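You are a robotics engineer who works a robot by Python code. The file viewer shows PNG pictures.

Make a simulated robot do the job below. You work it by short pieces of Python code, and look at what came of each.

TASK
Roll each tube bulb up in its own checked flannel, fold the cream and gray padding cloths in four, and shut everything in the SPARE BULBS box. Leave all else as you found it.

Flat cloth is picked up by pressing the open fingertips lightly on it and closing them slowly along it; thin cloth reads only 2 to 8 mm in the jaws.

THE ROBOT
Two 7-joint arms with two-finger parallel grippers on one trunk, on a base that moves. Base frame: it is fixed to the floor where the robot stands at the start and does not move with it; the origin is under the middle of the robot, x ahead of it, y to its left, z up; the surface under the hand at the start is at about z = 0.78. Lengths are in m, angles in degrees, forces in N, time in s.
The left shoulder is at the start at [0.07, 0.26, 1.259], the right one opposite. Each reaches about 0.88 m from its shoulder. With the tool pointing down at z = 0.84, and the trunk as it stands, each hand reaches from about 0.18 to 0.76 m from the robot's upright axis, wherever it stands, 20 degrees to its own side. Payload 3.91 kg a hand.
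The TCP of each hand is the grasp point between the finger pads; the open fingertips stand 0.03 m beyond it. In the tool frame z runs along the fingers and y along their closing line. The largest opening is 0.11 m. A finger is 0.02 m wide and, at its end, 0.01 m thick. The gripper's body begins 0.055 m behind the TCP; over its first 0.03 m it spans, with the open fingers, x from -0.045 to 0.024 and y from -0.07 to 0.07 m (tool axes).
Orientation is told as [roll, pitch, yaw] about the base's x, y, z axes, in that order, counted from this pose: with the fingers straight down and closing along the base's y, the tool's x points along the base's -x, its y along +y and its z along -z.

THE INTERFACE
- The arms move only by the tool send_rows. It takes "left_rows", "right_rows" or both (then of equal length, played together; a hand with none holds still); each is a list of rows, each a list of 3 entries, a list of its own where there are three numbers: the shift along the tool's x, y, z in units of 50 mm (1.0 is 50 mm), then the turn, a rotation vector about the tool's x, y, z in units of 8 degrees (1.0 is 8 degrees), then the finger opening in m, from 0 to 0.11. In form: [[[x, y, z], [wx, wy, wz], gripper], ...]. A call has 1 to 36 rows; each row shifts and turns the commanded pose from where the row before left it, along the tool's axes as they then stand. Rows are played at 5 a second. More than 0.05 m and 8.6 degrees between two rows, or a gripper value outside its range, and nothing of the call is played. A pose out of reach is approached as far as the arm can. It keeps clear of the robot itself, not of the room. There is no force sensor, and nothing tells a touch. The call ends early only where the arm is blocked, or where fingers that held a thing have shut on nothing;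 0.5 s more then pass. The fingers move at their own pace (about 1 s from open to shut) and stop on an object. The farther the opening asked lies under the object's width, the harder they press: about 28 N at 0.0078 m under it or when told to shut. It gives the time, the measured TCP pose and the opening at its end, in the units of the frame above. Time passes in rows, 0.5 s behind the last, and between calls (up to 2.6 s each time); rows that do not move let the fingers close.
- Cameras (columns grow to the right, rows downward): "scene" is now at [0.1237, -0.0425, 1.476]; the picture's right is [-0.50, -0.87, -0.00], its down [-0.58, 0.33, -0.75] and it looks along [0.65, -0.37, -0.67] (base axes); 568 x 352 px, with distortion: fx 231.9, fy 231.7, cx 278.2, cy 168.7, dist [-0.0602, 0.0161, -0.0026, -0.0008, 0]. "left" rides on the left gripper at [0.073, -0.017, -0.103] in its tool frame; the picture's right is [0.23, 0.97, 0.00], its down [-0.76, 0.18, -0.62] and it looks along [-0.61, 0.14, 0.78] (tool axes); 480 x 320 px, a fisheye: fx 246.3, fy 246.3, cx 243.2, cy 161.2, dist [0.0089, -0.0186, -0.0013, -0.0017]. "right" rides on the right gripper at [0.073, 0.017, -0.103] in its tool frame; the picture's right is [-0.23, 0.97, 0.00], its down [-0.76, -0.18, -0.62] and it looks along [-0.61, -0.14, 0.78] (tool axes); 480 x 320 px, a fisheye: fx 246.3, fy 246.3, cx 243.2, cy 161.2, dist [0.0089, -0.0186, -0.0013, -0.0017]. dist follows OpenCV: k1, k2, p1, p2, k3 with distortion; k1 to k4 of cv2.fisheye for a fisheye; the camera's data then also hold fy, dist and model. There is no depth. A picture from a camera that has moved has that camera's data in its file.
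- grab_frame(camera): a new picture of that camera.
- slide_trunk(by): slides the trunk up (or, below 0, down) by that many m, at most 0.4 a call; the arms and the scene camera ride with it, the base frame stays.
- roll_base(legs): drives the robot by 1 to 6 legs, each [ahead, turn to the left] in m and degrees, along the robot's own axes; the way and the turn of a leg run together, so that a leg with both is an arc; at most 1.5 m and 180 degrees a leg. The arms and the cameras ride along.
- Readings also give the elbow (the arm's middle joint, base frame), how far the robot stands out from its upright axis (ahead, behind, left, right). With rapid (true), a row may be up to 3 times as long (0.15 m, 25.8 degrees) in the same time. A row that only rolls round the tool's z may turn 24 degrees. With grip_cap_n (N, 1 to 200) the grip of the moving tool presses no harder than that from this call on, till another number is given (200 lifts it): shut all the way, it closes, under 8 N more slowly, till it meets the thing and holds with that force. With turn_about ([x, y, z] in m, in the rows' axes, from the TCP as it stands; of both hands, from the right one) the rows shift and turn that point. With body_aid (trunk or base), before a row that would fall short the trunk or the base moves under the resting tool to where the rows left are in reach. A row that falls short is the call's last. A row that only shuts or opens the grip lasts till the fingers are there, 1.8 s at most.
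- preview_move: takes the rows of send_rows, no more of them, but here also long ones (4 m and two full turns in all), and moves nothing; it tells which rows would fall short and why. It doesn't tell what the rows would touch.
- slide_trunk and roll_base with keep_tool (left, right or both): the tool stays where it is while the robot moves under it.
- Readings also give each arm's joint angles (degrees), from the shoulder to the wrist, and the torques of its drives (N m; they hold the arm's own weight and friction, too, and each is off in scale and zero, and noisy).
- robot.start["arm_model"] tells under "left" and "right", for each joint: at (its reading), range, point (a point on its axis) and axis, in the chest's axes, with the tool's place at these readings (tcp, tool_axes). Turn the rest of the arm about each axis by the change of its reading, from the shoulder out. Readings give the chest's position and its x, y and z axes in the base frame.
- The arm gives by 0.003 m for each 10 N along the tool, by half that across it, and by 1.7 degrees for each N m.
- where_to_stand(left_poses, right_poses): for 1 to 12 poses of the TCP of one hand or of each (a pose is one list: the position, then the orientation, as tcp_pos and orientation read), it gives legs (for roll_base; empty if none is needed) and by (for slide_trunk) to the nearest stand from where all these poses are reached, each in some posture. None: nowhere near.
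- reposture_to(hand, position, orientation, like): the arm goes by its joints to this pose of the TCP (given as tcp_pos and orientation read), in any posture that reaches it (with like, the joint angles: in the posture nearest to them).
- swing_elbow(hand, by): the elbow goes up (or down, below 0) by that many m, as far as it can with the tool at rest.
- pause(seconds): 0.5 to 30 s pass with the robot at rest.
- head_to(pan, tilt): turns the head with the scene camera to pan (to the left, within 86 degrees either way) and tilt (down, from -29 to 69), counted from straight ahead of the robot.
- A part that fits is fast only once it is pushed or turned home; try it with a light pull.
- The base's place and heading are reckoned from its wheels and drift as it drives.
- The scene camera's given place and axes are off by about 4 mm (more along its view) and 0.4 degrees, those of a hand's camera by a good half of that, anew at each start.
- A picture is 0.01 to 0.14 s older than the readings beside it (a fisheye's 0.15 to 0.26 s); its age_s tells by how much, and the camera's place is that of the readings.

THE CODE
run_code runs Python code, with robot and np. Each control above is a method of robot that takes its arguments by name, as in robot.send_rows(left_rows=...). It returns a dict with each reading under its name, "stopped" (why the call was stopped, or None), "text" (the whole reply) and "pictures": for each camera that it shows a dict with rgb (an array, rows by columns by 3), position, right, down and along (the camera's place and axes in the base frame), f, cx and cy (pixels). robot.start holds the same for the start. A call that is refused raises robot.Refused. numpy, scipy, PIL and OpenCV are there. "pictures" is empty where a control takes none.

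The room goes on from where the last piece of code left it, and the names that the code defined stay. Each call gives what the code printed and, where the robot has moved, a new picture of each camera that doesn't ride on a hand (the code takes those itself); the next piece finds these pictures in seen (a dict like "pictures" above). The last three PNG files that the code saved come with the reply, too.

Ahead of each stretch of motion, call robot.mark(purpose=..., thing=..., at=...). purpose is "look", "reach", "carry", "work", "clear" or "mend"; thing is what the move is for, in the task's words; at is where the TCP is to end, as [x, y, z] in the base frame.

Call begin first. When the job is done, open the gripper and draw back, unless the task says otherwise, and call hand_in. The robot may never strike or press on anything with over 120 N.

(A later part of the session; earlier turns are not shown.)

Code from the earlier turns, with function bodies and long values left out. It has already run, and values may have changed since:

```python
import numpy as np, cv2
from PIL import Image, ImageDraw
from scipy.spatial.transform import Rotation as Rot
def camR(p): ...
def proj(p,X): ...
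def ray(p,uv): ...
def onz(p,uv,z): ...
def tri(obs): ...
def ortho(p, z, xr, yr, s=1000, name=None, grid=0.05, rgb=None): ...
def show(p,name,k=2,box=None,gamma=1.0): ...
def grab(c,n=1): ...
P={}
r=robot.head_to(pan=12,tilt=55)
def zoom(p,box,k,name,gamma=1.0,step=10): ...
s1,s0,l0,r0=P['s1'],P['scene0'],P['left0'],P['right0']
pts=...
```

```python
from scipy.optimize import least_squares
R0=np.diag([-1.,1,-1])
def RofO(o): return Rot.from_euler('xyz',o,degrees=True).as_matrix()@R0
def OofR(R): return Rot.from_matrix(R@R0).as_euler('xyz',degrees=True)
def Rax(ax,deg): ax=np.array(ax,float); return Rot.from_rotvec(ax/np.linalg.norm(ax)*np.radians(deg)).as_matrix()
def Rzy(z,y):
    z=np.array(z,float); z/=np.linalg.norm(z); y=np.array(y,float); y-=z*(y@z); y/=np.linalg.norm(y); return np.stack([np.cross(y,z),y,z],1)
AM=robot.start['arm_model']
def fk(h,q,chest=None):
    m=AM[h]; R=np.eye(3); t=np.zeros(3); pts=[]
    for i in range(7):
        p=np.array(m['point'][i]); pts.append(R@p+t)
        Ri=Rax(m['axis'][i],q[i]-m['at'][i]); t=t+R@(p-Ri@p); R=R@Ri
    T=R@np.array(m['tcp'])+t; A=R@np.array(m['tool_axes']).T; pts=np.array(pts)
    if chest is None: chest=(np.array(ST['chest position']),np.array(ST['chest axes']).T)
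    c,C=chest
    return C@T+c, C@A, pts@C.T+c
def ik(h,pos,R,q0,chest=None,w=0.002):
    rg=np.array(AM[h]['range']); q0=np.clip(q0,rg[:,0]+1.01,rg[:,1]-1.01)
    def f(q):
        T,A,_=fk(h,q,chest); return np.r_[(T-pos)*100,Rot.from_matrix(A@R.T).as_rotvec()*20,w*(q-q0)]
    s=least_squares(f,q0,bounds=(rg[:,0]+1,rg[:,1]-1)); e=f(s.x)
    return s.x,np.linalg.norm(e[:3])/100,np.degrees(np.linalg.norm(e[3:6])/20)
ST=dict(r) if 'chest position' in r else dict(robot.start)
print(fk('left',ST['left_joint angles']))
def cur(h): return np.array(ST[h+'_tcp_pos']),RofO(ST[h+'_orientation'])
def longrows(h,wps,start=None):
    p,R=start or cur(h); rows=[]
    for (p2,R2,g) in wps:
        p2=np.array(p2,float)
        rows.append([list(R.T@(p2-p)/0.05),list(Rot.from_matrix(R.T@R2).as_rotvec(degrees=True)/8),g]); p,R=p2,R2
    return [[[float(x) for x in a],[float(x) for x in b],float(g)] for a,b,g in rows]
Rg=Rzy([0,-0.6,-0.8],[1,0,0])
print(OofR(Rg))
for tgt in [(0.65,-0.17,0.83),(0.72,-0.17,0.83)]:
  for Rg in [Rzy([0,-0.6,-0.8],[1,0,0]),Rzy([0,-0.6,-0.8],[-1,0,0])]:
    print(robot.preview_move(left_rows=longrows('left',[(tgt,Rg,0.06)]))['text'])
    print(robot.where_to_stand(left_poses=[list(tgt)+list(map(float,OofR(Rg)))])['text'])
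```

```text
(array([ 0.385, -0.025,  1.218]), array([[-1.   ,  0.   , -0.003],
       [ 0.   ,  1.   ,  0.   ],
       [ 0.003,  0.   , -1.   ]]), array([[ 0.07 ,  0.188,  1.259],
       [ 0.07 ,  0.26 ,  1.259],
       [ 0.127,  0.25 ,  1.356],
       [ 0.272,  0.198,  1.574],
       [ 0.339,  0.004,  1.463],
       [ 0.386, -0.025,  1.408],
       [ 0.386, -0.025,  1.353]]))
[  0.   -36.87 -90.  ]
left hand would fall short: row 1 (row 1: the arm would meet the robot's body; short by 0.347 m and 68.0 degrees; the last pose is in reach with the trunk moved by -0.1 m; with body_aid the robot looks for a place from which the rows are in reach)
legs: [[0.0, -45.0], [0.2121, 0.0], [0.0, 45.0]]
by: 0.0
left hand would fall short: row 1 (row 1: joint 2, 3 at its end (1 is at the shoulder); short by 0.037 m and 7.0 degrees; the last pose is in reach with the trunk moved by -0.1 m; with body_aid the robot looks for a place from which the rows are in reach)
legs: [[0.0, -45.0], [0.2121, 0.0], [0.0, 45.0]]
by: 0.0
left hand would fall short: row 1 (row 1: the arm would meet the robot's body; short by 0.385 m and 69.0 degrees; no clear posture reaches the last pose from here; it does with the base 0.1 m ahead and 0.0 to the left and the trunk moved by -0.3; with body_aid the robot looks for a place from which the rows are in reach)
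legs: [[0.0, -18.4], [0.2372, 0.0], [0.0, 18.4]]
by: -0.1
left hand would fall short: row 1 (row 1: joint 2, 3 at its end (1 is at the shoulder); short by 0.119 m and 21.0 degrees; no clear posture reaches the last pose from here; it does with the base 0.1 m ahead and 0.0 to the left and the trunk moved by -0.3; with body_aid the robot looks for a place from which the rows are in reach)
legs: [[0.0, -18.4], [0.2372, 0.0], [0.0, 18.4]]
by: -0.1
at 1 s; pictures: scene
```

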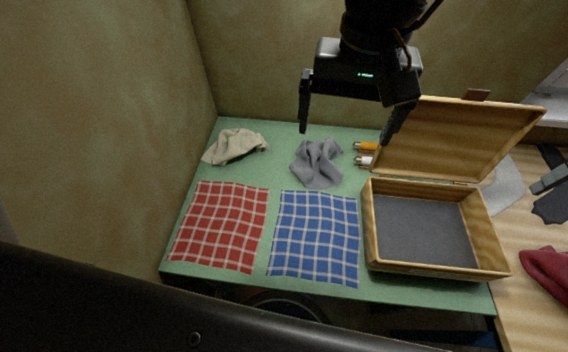

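```python
from scipy import ndimage as ndi
XR,YR=(0.2,0.56),(-0.2,0.42)
def crosses(p,z=0.78):
    im=ortho(p,z,XR,YR,s=1000).astype(float)
    g=im[...,1]
    gs=ndi.gaussian_filter(g,3.0)
    a=-ndi.gaussian_filter(g,(3,7),order=(2,0)); b=-ndi.gaussian_filter(g,(7,3),order=(0,2))
    sc=np.minimum(a,b)
    sc=np.sqrt(np.maximum(a,0)*np.maximum(b,0))
    mx=(sc==ndi.maximum_filter(sc,21))&(sc>0.45*np.percentile(sc[sc==ndi.maximum_filter(sc,21)],85))
    out=[]
    for i,j in zip(*np.nonzero(mx)):
        if 3<i<sc.shape[0]-4 and 3<j<sc.shape[1]-4:
            di=0.5*(sc[i-1,j]-sc[i+1,j])/(sc[i-1,j]-2*sc[i,j]+sc[i+1,j]); dj=0.5*(sc[i,j-1]-sc[i,j+1])/(sc[i,j-1]-2*sc[i,j]+sc[i,j+1])
            out.append([XR[1]-(i+di+.5)/1000,YR[1]-(j+dj+.5)/1000,z])
    return np.array(out)
C={k:crosses(P[k]) for k in ['s1','scene0','left0','right0']}
ref=C['s1']; ref=ref[(ref[:,0]>0.255)&(ref[:,0]<0.485)&(((ref[:,1]>-0.15)&(ref[:,1]<0.06))|((ref[:,1]>0.14)&(ref[:,1]<0.34)))]
print(len(ref))
OBS=[]
for i,x in enumerate(ref):
    o=[]
    for k in C:
        d=np.linalg.norm(C[k]-x,axis=1); j=d.argmin()
        if d[j]<0.016:
            if k=='right0' and x[1]<-0.07: continue
            if k=='left0' and x[0]<0.36: continue
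            o.append((k,proj(P[k],C[k][j])[0]))
    if len(o)>1: OBS.append((x,o)); print(x,[(k,(onz(P[k],u,.78)[0]-x)[:2]) for k,u in o[1:]])
```

```text
, ('left0', array([-0.005,  0.005]))]
[0.443 0.161 0.78 ] [('scene0', array([-0.006,  0.007])), ('left0', array([-0.003,  0.005]))]
[0.44  0.281 0.78 ] [('scene0', array([-0.005,  0.006])), ('left0', array([-0.002,  0.004]))]
[0.441 0.031 0.78 ] [('scene0', array([-0.005,  0.006])), ('left0', array([-0.002,  0.005])), ('right0', array([-0.002,  0.004]))]
[ 0.44 -0.01  0.78] [('scene0', array([-0.006,  0.008])), ('left0', array([-0.001,  0.007])), ('right0', array([0.003, 0.005]))]
[0.437 0.301 0.78 ] [('scene0', array([0.011, 0.009])), ('left0', array([-0.001,  0.004]))]
[0.435 0.32  0.78 ] [('left0', array([-0.001,  0.003]))]
[ 0.431 -0.072  0.78 ] [('scene0', array([-0.007,  0.009])), ('left0', array([-0.005,  0.009]))]
[ 0.43  -0.093  0.78 ] [('scene0', array([-0.006,  0.009])), ('left0', array([-0.004,  0.009]))]
[ 0.429 -0.053  0.78 ] [('scene0', array([-0.006,  0.009])), ('left0', array([-0.004,  0.008])), ('right0', array([0.002, 0.006]))]
[ 0.428 -0.116  0.78 ] [('scene0', array([-0.007, -0.008])), ('left0', array([-0.005, -0.008]))]
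[ 0.427 -0.133  0.78 ] [('scene0', array([-0.006,  0.009])), ('left0', array([-0.004, -0.007]))]
[0.426 0.238 0.78 ] [('scene0', array([-0.006, -0.011])), ('left0', array([-0.001,  0.004]))]
[ 0.427 -0.034  0.78 ] [('scene0', array([-0.006,  0.007])), ('left0', array([-0.003,  0.009])), ('right0', array([0.003, 0.005]))]
[ 0.423 -0.012  0.78 ] [('scene0', array([-0.006,  0.008])), ('left0', array([-0.004,  0.007])), ('right0', array([0.003, 0.005]))]
[0.421 0.005 0.78 ] [('scene0', array([-0.004, -0.008])), ('left0', array([-0.003,  0.006])), ('right0', array([0.002, 0.006]))]
[0.419 0.029 0.78 ] [('scene0', array([-0.006,  0.008])), ('left0', array([-0.003,  0.007])), ('right0', array([0.004, 0.004]))]
[0.418 0.046 0.78 ] [('scene0', array([-0.006,  0.007])), ('left0', array([-0.002, -0.01 ])), ('right0', array([0.004, 0.007]))]
[0.414 0.316 0.78 ] [('left0', array([-0.001,  0.005]))]
[ 0.412 -0.054  0.78 ] [('scene0', array([-0.007,  0.009])), ('left0', array([-0.004,  0.008])), ('right0', array([0.001, 0.007]))]
[ 0.411 -0.094  0.78 ] [('scene0', array([-0.008, -0.008])), ('left0', array([-0.002,  0.007]))]
[0.407 0.218 0.78 ] [('scene0', array([-0.006,  0.007])), ('left0', array([-0.001,  0.004]))]
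[ 0.406 -0.012  0.78 ] [('scene0', array([0.011, 0.009])), ('left0', array([-0.007, -0.009])), ('right0', array([-0.001,  0.006]))]
[0.406 0.195 0.78 ] [('scene0', array([-0.006,  0.007])), ('left0', array([-0.002,  0.005]))]
[0.405 0.236 0.78 ] [('scene0', array([0.005, 0.008])), ('left0', array([-0.001,  0.005]))]
[ 0.404 -0.135  0.78 ] [('scene0', array([-0.   , -0.008])), ('left0', array([-0.004, -0.007]))]
[0.403 0.155 0.78 ] [('scene0', array([-0.006,  0.007])), ('left0', array([-0.002,  0.005]))]
[0.403 0.252 0.78 ] [('scene0', array([ 0.007, -0.009])), ('left0', array([-0.002,  0.008]))]
[0.402 0.172 0.78 ] [('scene0', array([-0.004,  0.007])), ('left0', array([-0.001,  0.007]))]
[0.399 0.276 0.78 ] [('left0', array([-0.001,  0.004]))]
[0.395 0.316 0.78 ] [('left0', array([-0.001,  0.004]))]
[0.396 0.293 0.78 ] [('left0', array([0.   , 0.005]))]
[0.395 0.334 0.78 ] [('left0', array([-0.001,  0.006]))]
[0.394 0.029 0.78 ] [('scene0', array([0.   , 0.008])), ('left0', array([0.004, 0.007])), ('right0', array([0.011, 0.004]))]
[ 0.39  -0.094  0.78 ] [('scene0', array([-0.006,  0.009])), ('left0', array([-0.005, -0.008]))]
[ 0.39  -0.077  0.78 ] [('scene0', array([-0.006, -0.008])), ('left0', array([-0.003, -0.008]))]
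[ 0.389 -0.113  0.78 ] [('scene0', array([-0.007,  0.009])), ('left0', array([-0.004,  0.011]))]
[0.387 0.234 0.78 ] [('left0', array([-0.002,  0.005]))]
[ 0.388 -0.053  0.78 ] [('scene0', array([-0.006,  0.009])), ('left0', array([-0.003,  0.009])), ('right0', array([0.003, 0.007]))]
[ 0.387 -0.135  0.78 ] [('scene0', array([-0.006,  0.009])), ('left0', array([-0.004,  0.01 ]))]
[0.387 0.194 0.78 ] [('scene0', array([-0.001,  0.007])), ('left0', array([-0.   ,  0.005]))]
[ 0.385 -0.036  0.78 ] [('scene0', array([-0.004, -0.008])), ('left0', array([-0.003,  0.008])), ('right0', array([0.003, 0.006]))]
[ 0.382 -0.012  0.78 ] [('scene0', array([-0.006,  0.009])), ('left0', array([-0.003,  0.008])), ('right0', array([0.004, 0.006]))]
[0.38  0.006 0.78 ] [('scene0', array([-0.004, -0.009])), ('left0', array([-0.002,  0.008])), ('right0', array([0.003, 0.006]))]
[0.38  0.151 0.78 ] [('scene0', array([ 0.   , -0.008]))]
[0.379 0.03  0.78 ] [('scene0', array([-0.006,  0.008])), ('left0', array([-0.002,  0.007])), ('right0', array([0.004, 0.005]))]
[0.378 0.316 0.78 ] [('left0', array([-0.002,  0.002]))]
[0.377 0.276 0.78 ] [('left0', array([-0.001,  0.006]))]
[0.378 0.045 0.78 ] [('scene0', array([-0.004, -0.008])), ('left0', array([-0.001, -0.009])), ('right0', array([ 0.006, -0.011]))]
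[ 0.37  -0.135  0.78 ] [('scene0', array([-0.006,  0.009])), ('left0', array([-0.007, -0.006]))]
[ 0.367 -0.093  0.78 ] [('scene0', array([-0.001,  0.007])), ('left0', array([ 0.001, -0.008]))]
[0.366 0.214 0.78 ] [('left0', array([-0.001,  0.004]))]
[0.366 0.194 0.78 ] [('left0', array([-0.001,  0.005]))]
[ 0.366 -0.012  0.78 ] [('scene0', array([-0.005,  0.009])), ('left0', array([-0.003,  0.009])), ('right0', array([0.004, 0.007]))]
[0.364 0.172 0.78 ] [('scene0', array([-0.002, -0.013])), ('left0', array([-0.001,  0.004]))]
[0.364 0.235 0.78 ] [('left0', array([-0.001,  0.005]))]
[0.363 0.153 0.78 ] [('scene0', array([-0.001,  0.006])), ('left0', array([-0.001,  0.006]))]
[0.363 0.031 0.78 ] [('scene0', array([0.01 , 0.007])), ('left0', array([-0.01 ,  0.007])), ('right0', array([ 0.004, -0.013]))]
[ 0.363 -0.052  0.78 ] [('scene0', array([-0.002, -0.007])), ('left0', array([-0.003,  0.011])), ('right0', array([0.013, 0.007]))]
[0.36  0.258 0.78 ] [('left0', array([-0.   ,  0.003]))]
[ 0.349 -0.092  0.78 ] [('scene0', array([-0.006, -0.007]))]
[ 0.348 -0.11   0.78 ] [('scene0', array([-0.005,  0.011]))]
[ 0.348 -0.074  0.78 ] [('scene0', array([-0.004, -0.009]))]
[ 0.347 -0.133  0.78 ] [('scene0', array([-0.006, -0.007]))]
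[ 0.346 -0.051  0.78 ] [('scene0', array([-0.004, -0.006]))]
[ 0.343 -0.032  0.78 ] [('scene0', array([-0.003, -0.01 ]))]
[ 0.342 -0.011  0.78 ] [('scene0', array([-0.006,  0.009]))]
[0.341 0.013 0.78 ] [('scene0', array([-0.006,  0.006]))]
[0.339 0.029 0.78 ] [('scene0', array([-0.005,  0.008]))]
[0.337 0.047 0.78 ] [('scene0', array([-0.005,  0.008]))]
[ 0.332 -0.091  0.78 ] [('scene0', array([-0.009, -0.007]))]
[ 0.328 -0.132  0.78 ] [('scene0', array([-0.006,  0.009]))]
[ 0.321 -0.051  0.78 ] [('scene0', array([-0.006,  0.009]))]
[ 0.318 -0.012  0.78 ] [('scene0', array([-0.006,  0.009]))]
[0.317 0.028 0.78 ] [('scene0', array([-0.004,  0.009]))]
[ 0.308 -0.093  0.78 ] [('scene0', array([-0.005,  0.009]))]
[ 0.306 -0.071  0.78 ] [('scene0', array([-0.005,  0.008]))]
[ 0.307 -0.118  0.78 ] [('scene0', array([-0.006, -0.006]))]
[ 0.307 -0.133  0.78 ] [('scene0', array([-0.007, -0.005]))]
[ 0.305 -0.149  0.78 ] [('scene0', array([-0.006,  0.01 ]))]
[ 0.304 -0.053  0.78 ] [('scene0', array([-0.005,  0.009]))]
[ 0.302 -0.03   0.78 ] [('scene0', array([-0.006,  0.005]))]
[ 0.301 -0.013  0.78 ] [('scene0', array([-0.006,  0.009]))]
[0.299 0.027 0.78 ] [('scene0', array([-0.003,  0.008]))]
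[0.3   0.003 0.78 ] [('scene0', array([-0.004, -0.007]))]
[0.298 0.042 0.78 ] [('scene0', array([-0.002, -0.007]))]
[ 0.29  -0.134  0.78 ] [('scene0', array([ 0.01 , -0.004]))]
[ 0.288 -0.054  0.78 ] [('scene0', array([-0.006,  0.01 ]))]
[ 0.287 -0.094  0.78 ] [('scene0', array([-0.006,  0.009]))]
[ 0.278 -0.015  0.78 ] [('scene0', array([-0.004,  0.009]))]
[ 0.268 -0.12   0.78 ] [('scene0', array([-0.006, -0.006]))]
[ 0.267 -0.136  0.78 ] [('scene0', array([-0.006, -0.006]))]
[ 0.267 -0.096  0.78 ] [('scene0', array([-0.005,  0.01 ]))]
[ 0.266 -0.08   0.78 ] [('scene0', array([-0.004, -0.006]))]
[ 0.263 -0.056  0.78 ] [('scene0', array([-0.005,  0.009]))]
[ 0.262 -0.015  0.78 ] [('scene0', array([0.012, 0.009]))]
at 1 s; pictures: none, as the robot has not moved
```

```python
def cor(p,cam,prm=None):
    prm=CAL[cam] if prm is None else prm
    q=dict(p); M=camR(p); dR=Rot.from_rotvec(np.radians(prm[:3])).as_matrix()
    M2=dR@M; q['right'],q['down'],q['along']=M2; q['position']=p['position']+M.T@(np.array(prm[3:6])/1000); return q
CAL={c:np.zeros(6) for c in ['scene','left','right']}
def match(pa,pb,x,z=0.78,h=0.035,m=0.014,s=2000):
    A=ortho(pa,z,(x[0]-h,x[0]+h),(x[1]-h,x[1]+h),s=s); B=ortho(pb,z,(x[0]-h-m,x[0]+h+m),(x[1]-h-m,x[1]+h+m),s=s)
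    A=A[...,1].astype(np.float32); B=B[...,1].astype(np.float32)
    c=cv2.matchTemplate(B,A,cv2.TM_CCOEFF_NORMED); i,j=np.unravel_index(c.argmax(),c.shape)
    return np.array([x[0]+m-i/s,x[1]+m-j/s,z]),c.max()
OBS=[]
for x in [(0.29,-0.11),(0.29,0.04),(0.38,-0.11),(0.40,0.04),(0.49,-0.11),(0.48,0.06),(0.46,-0.02),(0.47,0.15),(0.47,0.25),(0.46,0.33),(0.38,0.17),(0.36,0.32),(0.27,0.32),(0.3,0.2)]:
    o=[('s1',proj(P['s1'],[x[0],x[1],.78])[0])]
    for k in ['scene0','left0','right0']:
        y,c=match(P['s1'],P[k],x)
        if c>0.9: o.append((k,proj(P[k],y)[0]))
    print(x,[k for k,u in o])
    if len(o)>1: OBS.append((np.array(x),o))
camof={'s1':'scene','scene0':'scene','left0':'left','right0':'right'}
names={id(s1):'s1',id(s0):'scene0',id(l0):'left0',id(r0):'right0'}
FREE=[[(names[id(p)],np.array(u,float)) for p,u in pts[k]] for k in ['rim back left','rim back right','floor back right','tab TL','tab TR','lid bot left','lid bot right']]
def BA():
    cams=['scene','left','right']; sg={'scene':np.array([.4,.4,.4,4,4,7]),'left':np.array([.22,.22,.22,2.2,2.2,3.5]),'right':np.array([.22,.22,.22,2.2,2.2,3.5])}
    x0=np.r_[np.zeros(18),0.78,np.concatenate([x for x,o in OBS]),np.concatenate([tri([(P[k],u) for k,u in o])[0] for o in FREE])]
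    def f(v):
        Q={k:cor(P[k],c,v[6*cams.index(c):6*cams.index(c)+6]) for k,c in camof.items()}
        res=[v[6*i:6*i+6]/sg[c] for i,c in enumerate(cams)]+[[(v[18]-0.781)/0.006]]; n=19
        for x,o in OBS:
            X=[v[n],v[n+1],v[18]]; n+=2
            for k,u in o: res.append((proj(Q[k],X)[0]-u)/0.25)
        for o in FREE:
            X=v[n:n+3]; n+=3
            for k,u in o: res.append((proj(Q[k],X)[0]-u)/0.8)
        return np.concatenate(res)
    s=least_squares(f,x0,x_scale='jac'); print(np.sqrt(np.mean(s.fun**2)),s.x[:19])
    for i,c in enumerate(cams): CAL[c]=s.x[6*i:6*i+6]
    return s
s=BA()
for k,o in pts.items(): print(k,*tri([(cor(p,camof[names[id(p)]]),u) for p,u in o]))
```

```text
(0.29, -0.11) ['s1', 'scene0']
(0.29, 0.04) ['s1']
(0.38, -0.11) ['s1', 'scene0', 'left0']
(0.4, 0.04) ['s1', 'scene0', 'left0']
(0.49, -0.11) ['s1', 'scene0', 'left0']
(0.48, 0.06) ['s1', 'scene0', 'left0', 'right0']
(0.46, -0.02) ['s1', 'scene0', 'left0', 'right0']
(0.47, 0.15) ['s1', 'scene0', 'left0']
(0.47, 0.25) ['s1', 'scene0', 'left0']
(0.46, 0.33) ['s1', 'left0']
(0.38, 0.17) ['s1', 'left0']
(0.36, 0.32) ['s1', 'left0']
(0.27, 0.32) ['s1', 'left0']
(0.3, 0.2) ['s1', 'left0']
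0.5176888531522122 [-0.017  0.121 -0.474  0.919 -1.475 14.628  0.275  0.118  0.042 -3.123  1.594  2.643  0.099 -0.205  0.175  1.896  0.642 -0.009  0.784]
rim back left [ 0.545 -0.168  0.878] [0.0018, 0.002, 0.0016, 0.0025]
rim back right [ 0.566 -0.482  0.877] [0.0011, 0.0024, 0.0006, 0.0013]
rim front left [ 0.309 -0.188  0.867] [0.0006, 0.0006]
rim front right [ 0.328 -0.492  0.884] [0.0014, 0.0014]
floor back right [ 0.556 -0.476  0.793] [0.0037, 0.0048, 0.0023, 0.0031]
lid top right [ 0.615 -0.471  1.128] [0.0012, 0.0012]
tab TL [ 0.622 -0.297  1.148] [0.0009, 0.0011, 0.0004]
tab TR [ 0.62 -0.34  1.15] [0.001, 0.0007, 0.0004]
lid bot left [ 0.558 -0.168  0.887] [0.0017, 0.0026, 0.0011]
lid bot right [ 0.578 -0.481  0.888] [0.0013, 0.0026, 0.002, 0.0012]
white left end (glass) [ 0.653 -0.161  0.819] [0.0021, 0.0029, 0.0008]
orange left end (glass) [ 0.723 -0.16   0.812] [0.0003, 0.0003]
blue far right [ 0.519 -0.154  0.785] [0.002, 0.0026, 0.0007]
at 1 s; pictures: none, as the robot has not moved
```

```python
_grab=grab
def grab(c,n=4): return cor(_grab(c,n),c)
for k in list(P): P[k]=cor(P[k],camof[k])
robot.mark(purpose='look',thing='room for the base under the table',at=[0.385,-0.025,1.219])
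ST=robot.head_to(pan=-5,tilt=69)
P['s2']=grab('scene',10); show(P['s2'],'a.png',gamma=0.5)
show(P['s1'],'b.png',gamma=0.5)
show(P['scene0'],'c.png',gamma=0.5)
```

```text
at 3 s; pictures: scene, a.png, b.png, c.png
```

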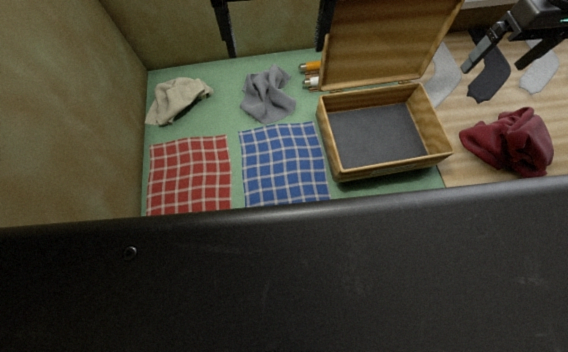

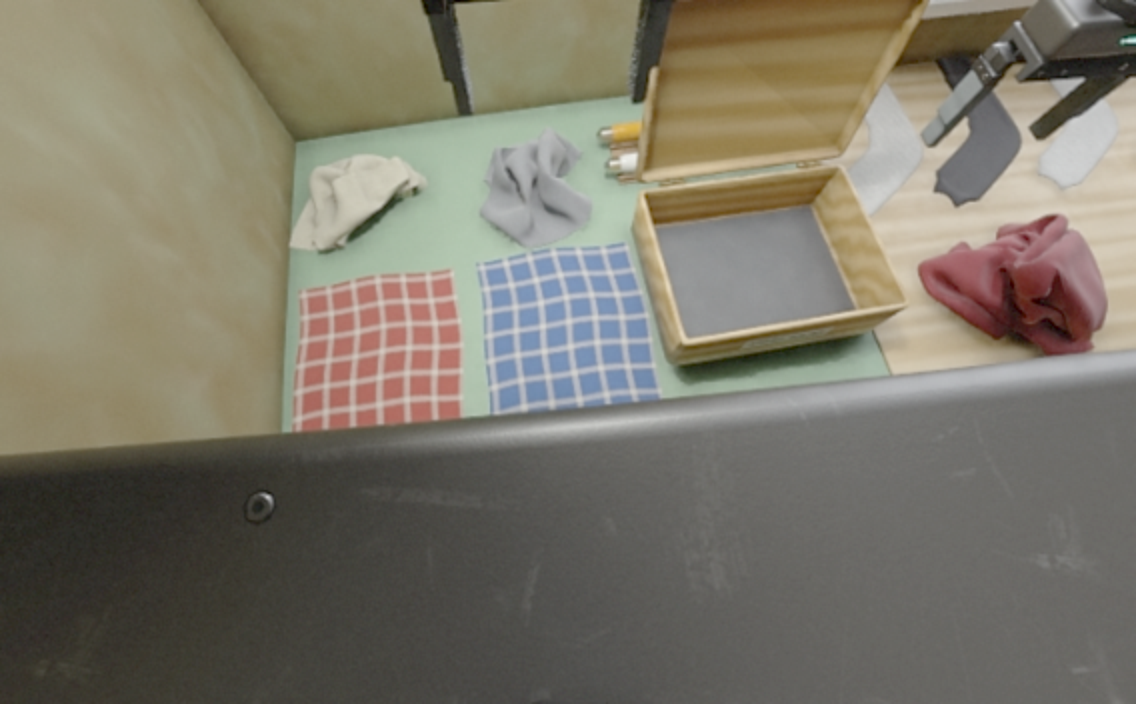

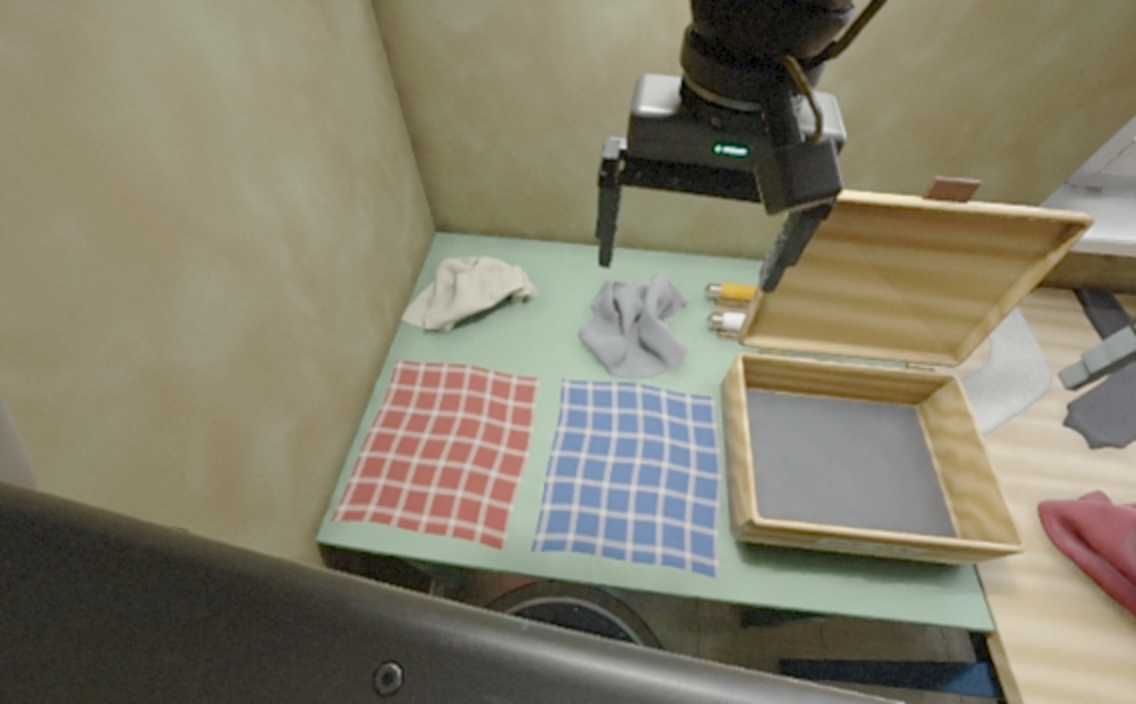

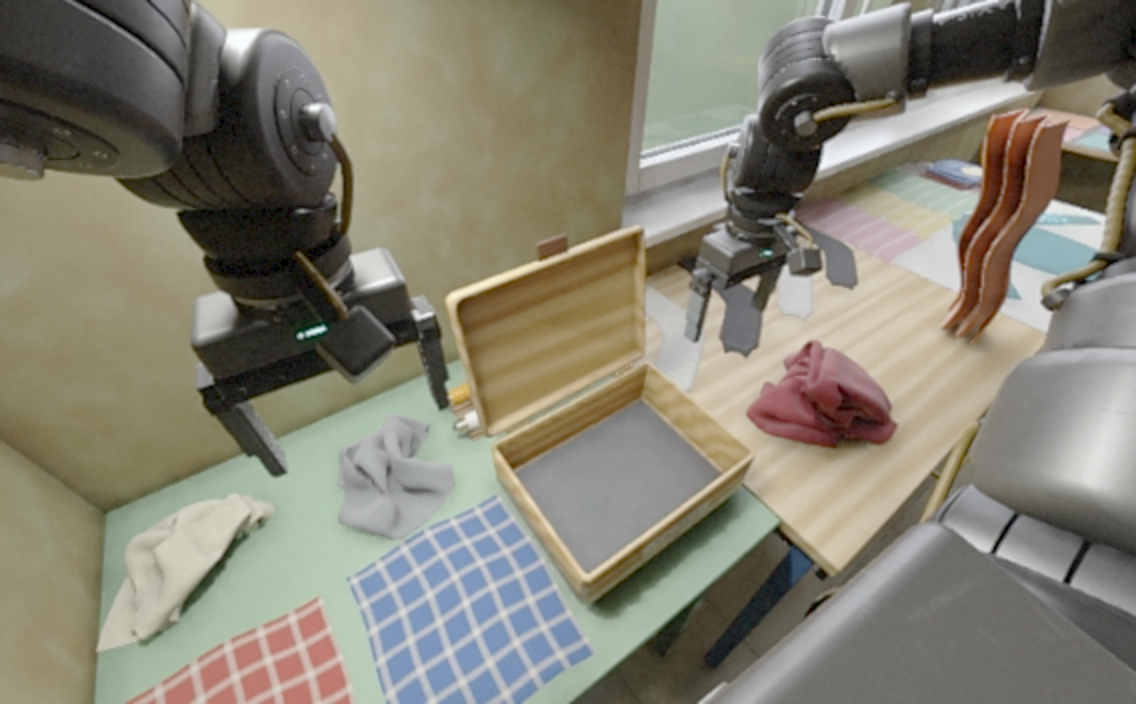

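```python
ZT=0.782
ortho(P['s1'],ZT,(0.15,0.9),(-0.6,0.5),s=1100,name='a.png')
print(onz(P['s1'],[(245,303),(262,294),(290,291),(315,303),(330,322)],0.3))
r=robot.preview_move(left_rows=longrows('left',[((0.4,0,1.1),RofO([0,0,40]),0.06)])); print(r)
def chest_at(x,y,hd,z=1.2587): return (np.array([x,y,z]),Rax([0,0,1],hd))
def interp(p0,R0_,p1,R1,n):
    rv=Rot.from_matrix(R0_.T@R1).as_rotvec()
    return [(p0+(np.array(p1)-p0)*t,R0_@Rot.from_rotvec(rv*t).as_matrix()) for t in np.arange(1,n+1)/n]
def sim(h,wps,q=None,chest=None,n=8,pr=True):
    q=np.array(ST[h+'_joint angles']) if q is None else np.array(q,float)
    p,R,_=fk(h,q,chest)
    for w in wps:
        emax=-9; err=0
        for pp,RR in interp(p,R,np.array(w[0],float),w[1],n):
            q,e1,e2=ik(h,pp,RR,q,chest); pts_=fk(h,q,chest)[2]; emax=max(emax,pts_[3:6,1].max()); err=max(err,e1)
        p,R=np.array(w[0],float),w[1]
        if pr: print(np.round(w[0],3),'q',q.round(0),'elbow',pts_[3],'j5',pts_[4],'maxy %.2f err %.3f %.1f'%(emax,err,e2))
    return q
TA=3.8
ex=np.array([np.cos(np.radians(TA)),np.sin(np.radians(TA)),0]); ey=np.array([-ex[1],ex[0],0]); ez=np.array([0,0,1.])
def Rb(beta,alpha=0,sgn=1):
    # tilt beta: fingers point to the right; alpha: fingers point away from the robot
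    b,a=np.radians([beta,alpha]); z=np.sin(a)*np.cos(b)*ex-np.sin(b)*ey-np.cos(a)*np.cos(b)*ez
    return Rzy(z,-sgn*(np.cos(a)*ex+np.sin(a)*ez))
for hd in [-30,-38]:
    ch=chest_at(0,0,hd); print(hd)
    q=sim('left',[((0.66,-0.06,1.03),Rb(35),0),((0.656,-0.19,0.82),Rb(35),0),((0.725,-0.19,0.82),Rb(35),0),((0.6,-0.0,0.95),Rb(35),0),((0.33,0.0,0.82),Rb(35),0)],chest=ch)
```

```text
[[ 0.183  0.182  0.3  ]
 [ 0.233  0.118  0.3  ]
 [ 0.27  -0.001  0.3  ]
 [ 0.244 -0.117  0.3  ]
 [ 0.185 -0.188  0.3  ]]
{'stopped': None, 'text': 'every row is in reach', 'every row is in reach': '', 'pictures': {}}
-30
[ 0.66 -0.06  1.03] q [ 114.   46. -135.  100.  -25.   13.  -88.] elbow [0.547 0.282 1.353] j5 [0.633 0.091 1.247] maxy 0.28 err 0.000 0.0
[ 0.656 -0.19   0.82 ] q [  83.   22. -132.   69.  -10.    9.  -88.] elbow [0.558 0.12  1.194] j5 [ 0.634 -0.038  1.038] maxy 0.26 err 0.000 0.0
[ 0.725 -0.19   0.82 ] q [  79.   17. -132.   46.  -10.   26.  -90.] elbow [0.546 0.091 1.168] j5 [ 0.682 -0.043  1.033] maxy 0.12 err 0.000 0.0
[ 0.6  -0.    0.95] q [ 108.   55. -140.  112.  -19.    0.  -95.] elbow [0.539 0.334 1.309] j5 [0.589 0.153 1.169] maxy 0.33 err 0.000 0.0
[0.33 0.   0.82] q [  61.   48. -134.  136.   16.  -51. -127.] elbow [0.519 0.307 1.108] j5 [0.367 0.169 0.995] maxy 0.34 err 0.000 0.0
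-38
[ 0.66 -0.06  1.03] q [ 122.   58. -144.  107.  -26.   10.  -89.] elbow [0.561 0.287 1.354] j5 [0.637 0.092 1.248] maxy 0.29 err 0.000 0.0
[ 0.656 -0.19   0.82 ] q [  86.   33. -137.   79.   -6.    3.  -87.] elbow [0.589 0.113 1.211] j5 [ 0.641 -0.037  1.039] maxy 0.27 err 0.000 0.0
[ 0.725 -0.19   0.82 ] q [  83.   31. -136.   61.   -5.   18.  -87.] elbow [0.583 0.095 1.193] j5 [ 0.691 -0.04   1.035] maxy 0.11 err 0.000 0.0
[ 0.6  -0.    0.95] q [ 115.   69. -146.  118.  -22.   -3.  -98.] elbow [0.547 0.343 1.299] j5 [0.593 0.154 1.169] maxy 0.34 err 0.000 0.0
[0.33 0.   0.82] q [  49.   56. -132.  139.   34.  -51. -144.] elbow [0.527 0.298 1.09 ] j5 [0.353 0.179 0.988] maxy 0.34 err 0.000 0.0
at 3 s; pictures: scene, a.png
```

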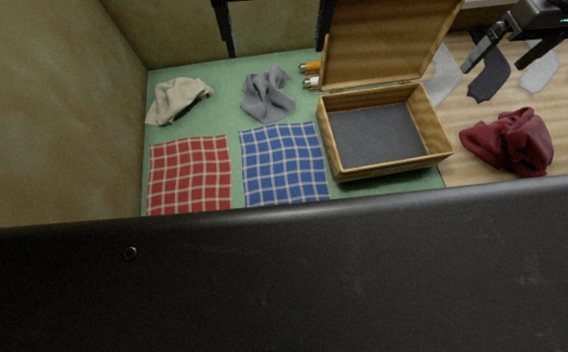

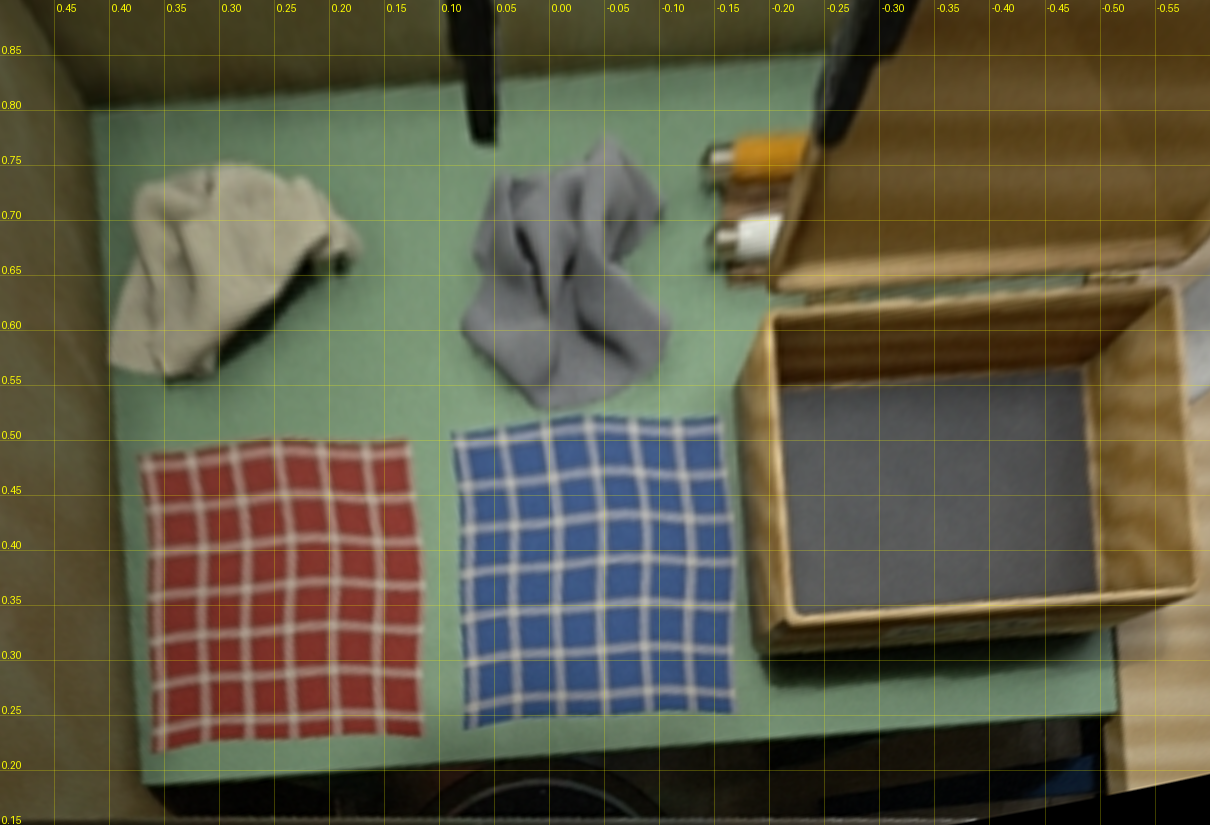

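```python
TA=4.2
ex=np.array([np.cos(np.radians(TA)),np.sin(np.radians(TA)),0]); ey=np.array([-ex[1],ex[0],0])
GR={'left':0.11,'right':0.11}; CMD={}
def sync():
    for h in ['left','right']: CMD[h]=cur(h)
def status(hs=('left','right')):
    for h in hs:
        p,R=cur(h); print(h,'pos',np.round(p,4).tolist(),'ori',ST[h+'_orientation'],'w',ST[h+'_width'],'dev(mm)',((p-CMD[h][0])*1000).round(1),'elbow',ST[h+'_elbow'],'\n   q',ST[h+'_joint angles'],'tq',ST[h+'_joint torques'])
    print('t',ST['time'],'stopped',ST['stopped'],'base',ST['robot x, y, heading'],'chest z',ST['chest position'][2])
def nrows(p0,R0_,p1,R1,step,ang):
    return max(1,int(np.ceil(max(np.linalg.norm(np.array(p1)-p0)/step,np.degrees(Rot.from_matrix(R0_.T@R1).magnitude())/ang)-1e-6)))
def plan(L=None,Rr=None,step=0.04,ang=8.0):
    # waypoints: (pos,R,grip[,n rows or step]); None keeps the value
    W={h:w for h,w in (('left',L),('right',Rr)) if w}; out={h:[] for h in W}
    st={h:(CMD[h][0],CMD[h][1],GR[h]) for h in W}
    for i in range(len(next(iter(W.values())))):
        tg={}; n=1
        for h in W:
            w=W[h][i] or (None,None,None); p0,Ra,g0=st[h]
            p1=p0 if w[0] is None else np.array(w[0],float); R1=Ra if w[1] is None else w[1]; g1=g0 if w[2] is None else w[2]
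            e=w[3] if len(w)>3 else None
            n=max(n,nrows(p0,Ra,p1,R1,e if isinstance(e,float) else (0.049 if isinstance(e,int) else step),ang),e if isinstance(e,int) else 1); tg[h]=(p1,R1,g1)
        for h in W:
            p0,Ra,g0=st[h]; p1,R1,g1=tg[h]
            for k,(p,R) in enumerate(interp(p0,Ra,p1,R1,n)): out[h].append((p,R,g0+(g1-g0)*(k+1)/n))
            st[h]=tg[h]
    return out
def play(out,preview=False,quiet=False,**kw):
    global ST
    N=len(next(iter(out.values()))); nch=int(np.ceil(N/36)); sz=int(np.ceil(N/nch))
    if preview:
        k=int(np.ceil(N/36)); a={h+'_rows':longrows(h,out[h][(N-1)%k::k],CMD[h]) for h in out}
        print(N,'rows:',robot.preview_move(**a)['text']); return
    for i in range(0,N,sz):
        a={h+'_rows':longrows(h,out[h][i:i+sz],CMD[h]) for h in out}
        ST=robot.send_rows(**a,**kw)
        for h in out: CMD[h]=out[h][i:i+sz][-1][:2]; GR[h]=out[h][i:i+sz][-1][2]
        if ST['stopped']:
            print('STOPPED',ST['stopped']); print(ST['text'][:600]); status(tuple(out)); sync(); return False
    if not quiet: status(tuple(out))
    return True
def go(L=None,Rr=None,step=0.04,ang=8.0,preview=False,quiet=False,**kw): return play(plan(L,Rr,step,ang),preview,quiet,**kw)
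def mark(p,t,at): robot.mark(purpose=p,thing=t,at=[float(x) for x in at])
mark('reach','white tube bulb',(0.66,-0.19,0.82))
ST=robot.roll_base(legs=[[0,-28]]); print(ST['text'])
ST=robot.head_to(pan=28,tilt=50); sync()
go([((0.66,-0.07,1.04),Rb(35),0.06)],preview=True)
q=sim('left',[((0.49,-0.135,1.13),interp(*cur('left'),(0,0,0),Rb(35),2)[0][1],0),((0.66,-0.07,1.04),Rb(35),0)])
P['s3']=grab('scene'); ortho(P['s3'],ZT,(0.15,0.9),(-0.6,0.5),s=1100,name='a.png')
```

```text
time: 4.9
left_tcp_pos: [0.3269, -0.2045, 1.2191]
left_orientation: [0.1, 0.2, -28.1]
left_width: 0.1099
left_joint angles: [149.9, -5.3, -119.7, 108.6, -34.4, 45.8, -148.6]
left_joint torques: [14.1, 7.38, 3.29, -5.64, -0.03, 0.03, 0.05]
left_elbow: [0.333, 0.047, 1.575]
right_tcp_pos: [0.1523, -0.6152, 1.11]
right_orientation: [0.1, 0.0, -28.2]
right_width: 0.1099
right_joint angles: [-28.6, 127.5, 20.8, 115.4, -63.4, 23.3, 137.2]
right_joint torques: [18.17, 8.68, 5.44, -2.65, -0.07, 0.12, -0.01]
right_elbow: [-0.076, -0.587, 1.455]
trunk travel left (down, up): [-0.769, 0.171]
robot x, y, heading: [0.0008, -0.0041, -28.3]
stands out: [0.48, 0.28, 0.32, 0.64]
chest position: [-0.0006, -0.0007, 1.2587]
chest axes: [[0.8817, -0.4718, 0.0002], [0.4718, 0.8817, 0.0008], [-0.0006, -0.0006, 1.0]]
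head pan, tilt: [-5.1, 68.7]
16 rows: every row is in reach
[ 0.49  -0.135  1.13 ] q [ 131.   23. -131.  112.  -32.   26. -116.] elbow [0.494 0.172 1.478] j5 [ 0.502 -0.037  1.372] maxy 0.17 err 0.000 0.0
[ 0.66 -0.07  1.04] q [ 113.   42. -133.   98.  -25.   14.  -86.] elbow [0.543 0.274 1.357] j5 [0.63  0.081 1.257] maxy 0.27 err 0.000 0.0
at 6 s; pictures: scene, a.png
```

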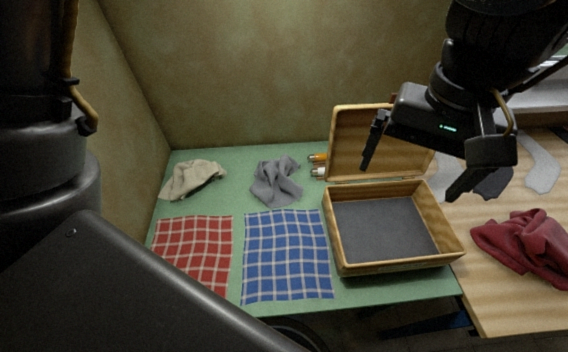

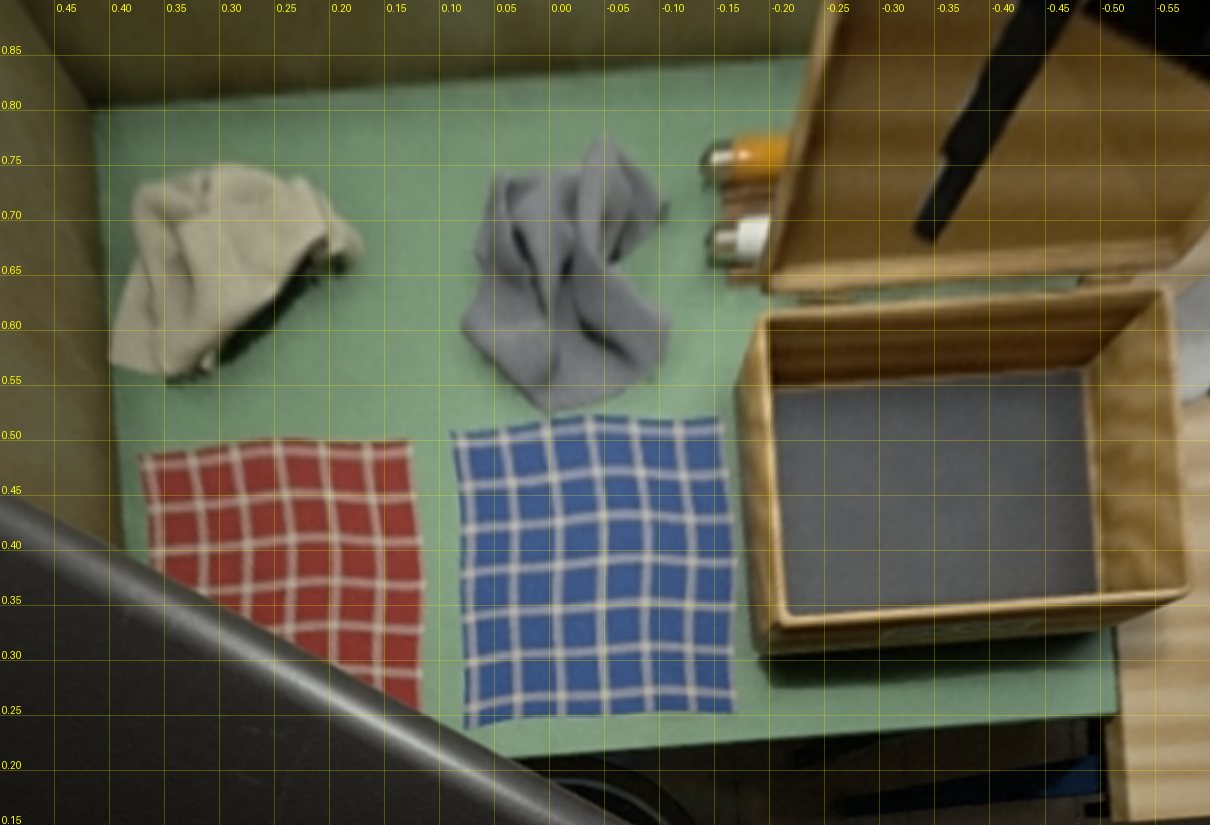

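```python
Rm=interp(*cur('left'),(0,0,0),Rb(35),5)[2][1]
go([((0.51,-0.09,1.14),Rm,0.08)])
P['l1']=grab('left'); show(P['l1'],'a.png',gamma=0.7)
q=sim('left',[((0.67,-0.075,1.04),Rb(35),0)])
```

```text
left pos [0.5102, -0.0895, 1.1398] ori [-10.3, 21.6, 41.7] w 0.0799 dev(mm) [ 0.2  0.5 -0.2] elbow [0.509, 0.244, 1.45] 
   q [129.0, 34.9, -125.2, 115.8, -40.5, 24.5, -111.4] tq [18.97, -3.76, 7.17, -3.1, 0.61, -0.13, -0.01]
t 8.9 stopped None base [0.0008, -0.0041, -28.2] chest z 1.2586
[ 0.67  -0.075  1.04 ] q [ 110.   43. -126.   95.  -31.   14.  -89.] elbow [0.547 0.274 1.34 ] j5 [0.639 0.075 1.257] maxy 0.27 err 0.000 0.0
at 9 s; pictures: scene, a.png
```

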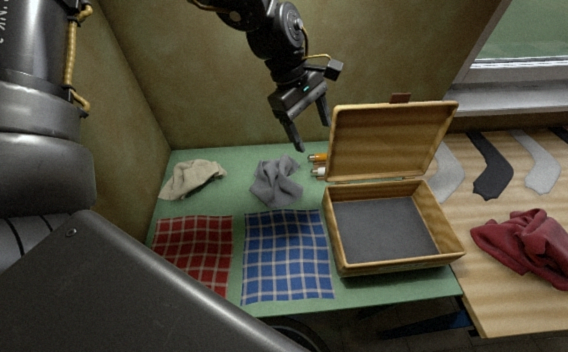

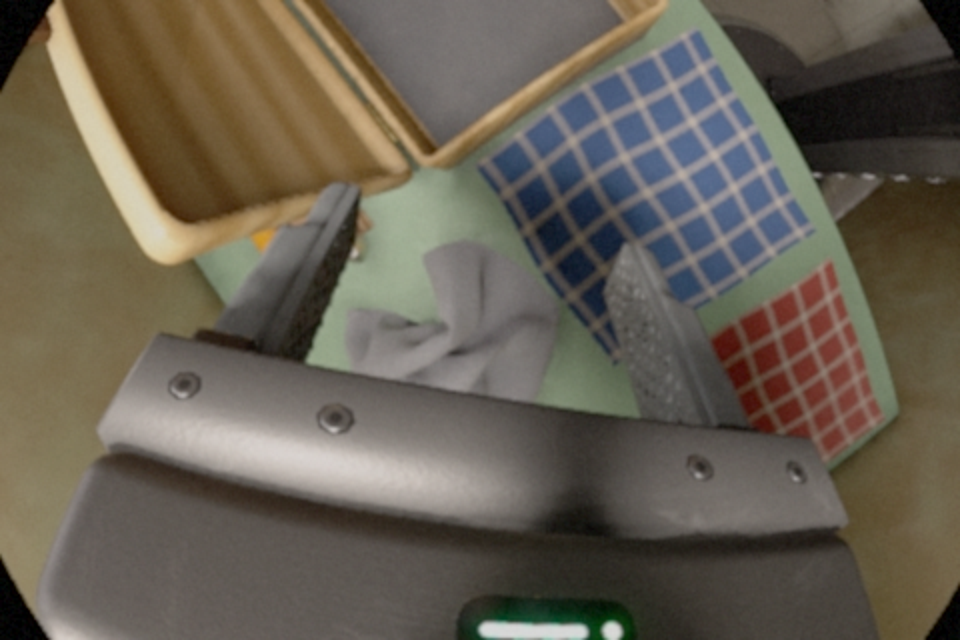

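```python
go([((0.67,-0.085,1.02),Rb(35),0.06)])
P['l2']=grab('left',6); show(P['l2'],'a.png',gamma=0.7)
ortho(P['l2'],0.812,(0.5,0.88),(-0.4,0.12),s=2000,name='b.png',grid=0.02)
```

```text
left pos [0.6699, -0.0849, 1.0204] ori [-0.1, 34.9, 94.1] w 0.06 dev(mm) [-0.1  0.1  0.4] elbow [0.553, 0.267, 1.317] 
   q [104.5, 42.5, -120.8, 93.1, -33.0, 12.4, -91.2] tq [21.95, -1.84, 8.99, -1.58, 1.04, 0.08, 0.05]
t 10.9 stopped None base [0.0008, -0.0041, -28.2] chest z 1.2579
at 11 s; pictures: scene, a.png, b.png
```

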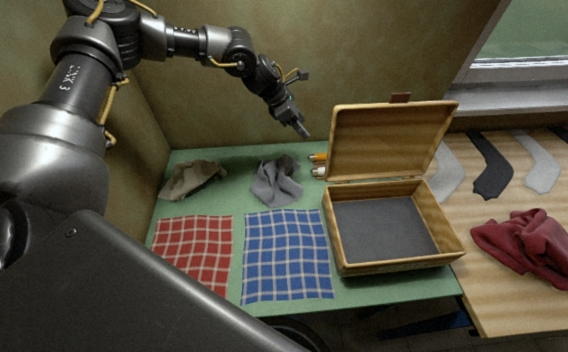

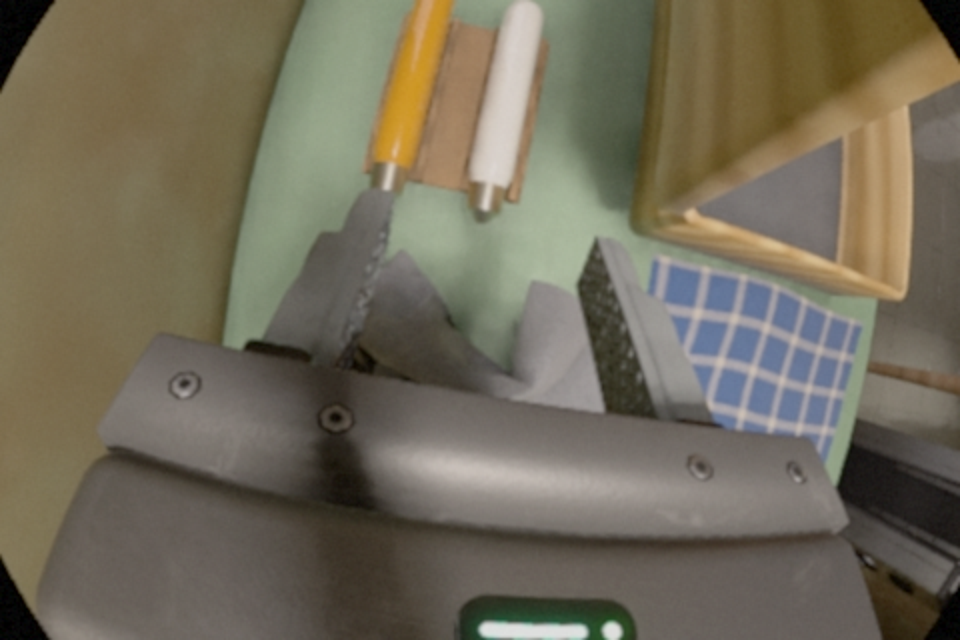

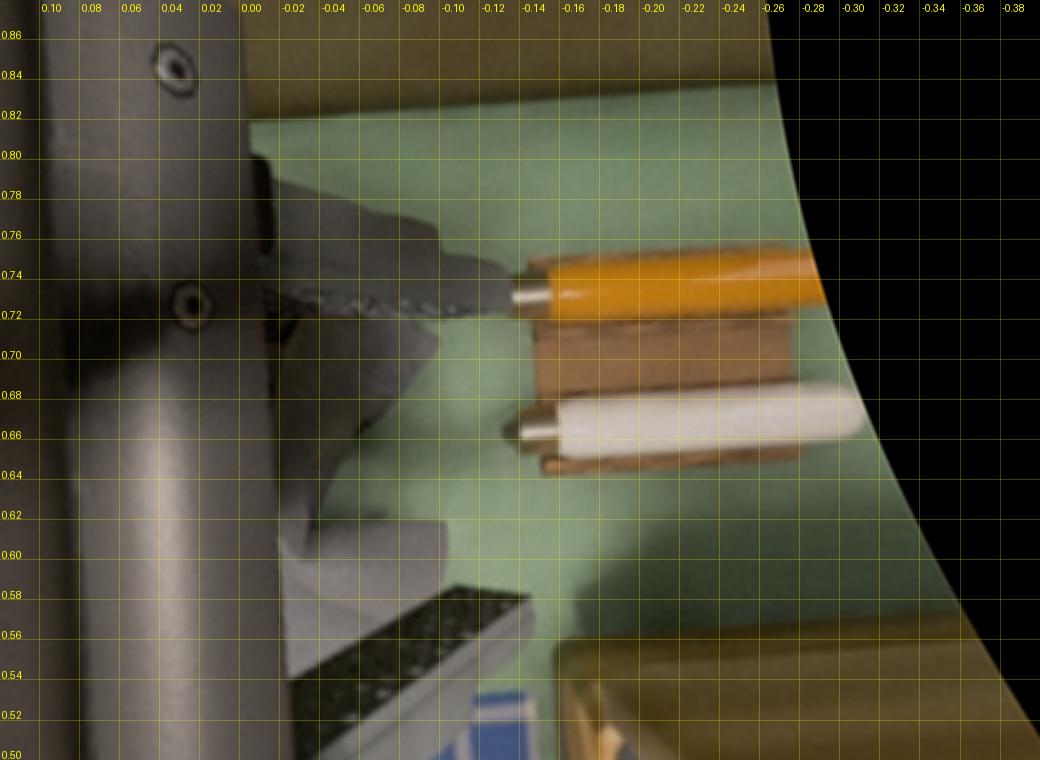

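```python
l2=P['l2']
zoom(l2,(170,0,290,120),8,'a.png',0.7)
P['s4']=grab('scene',10)
zoom(P['s4'],(295,140,345,190),18,'b.png',0.7,step=5)
zoom(l2,(300,0,480,170),6,'c.png',0.7)
```

```text
at 11 s; pictures: a.png, b.png, c.png
```

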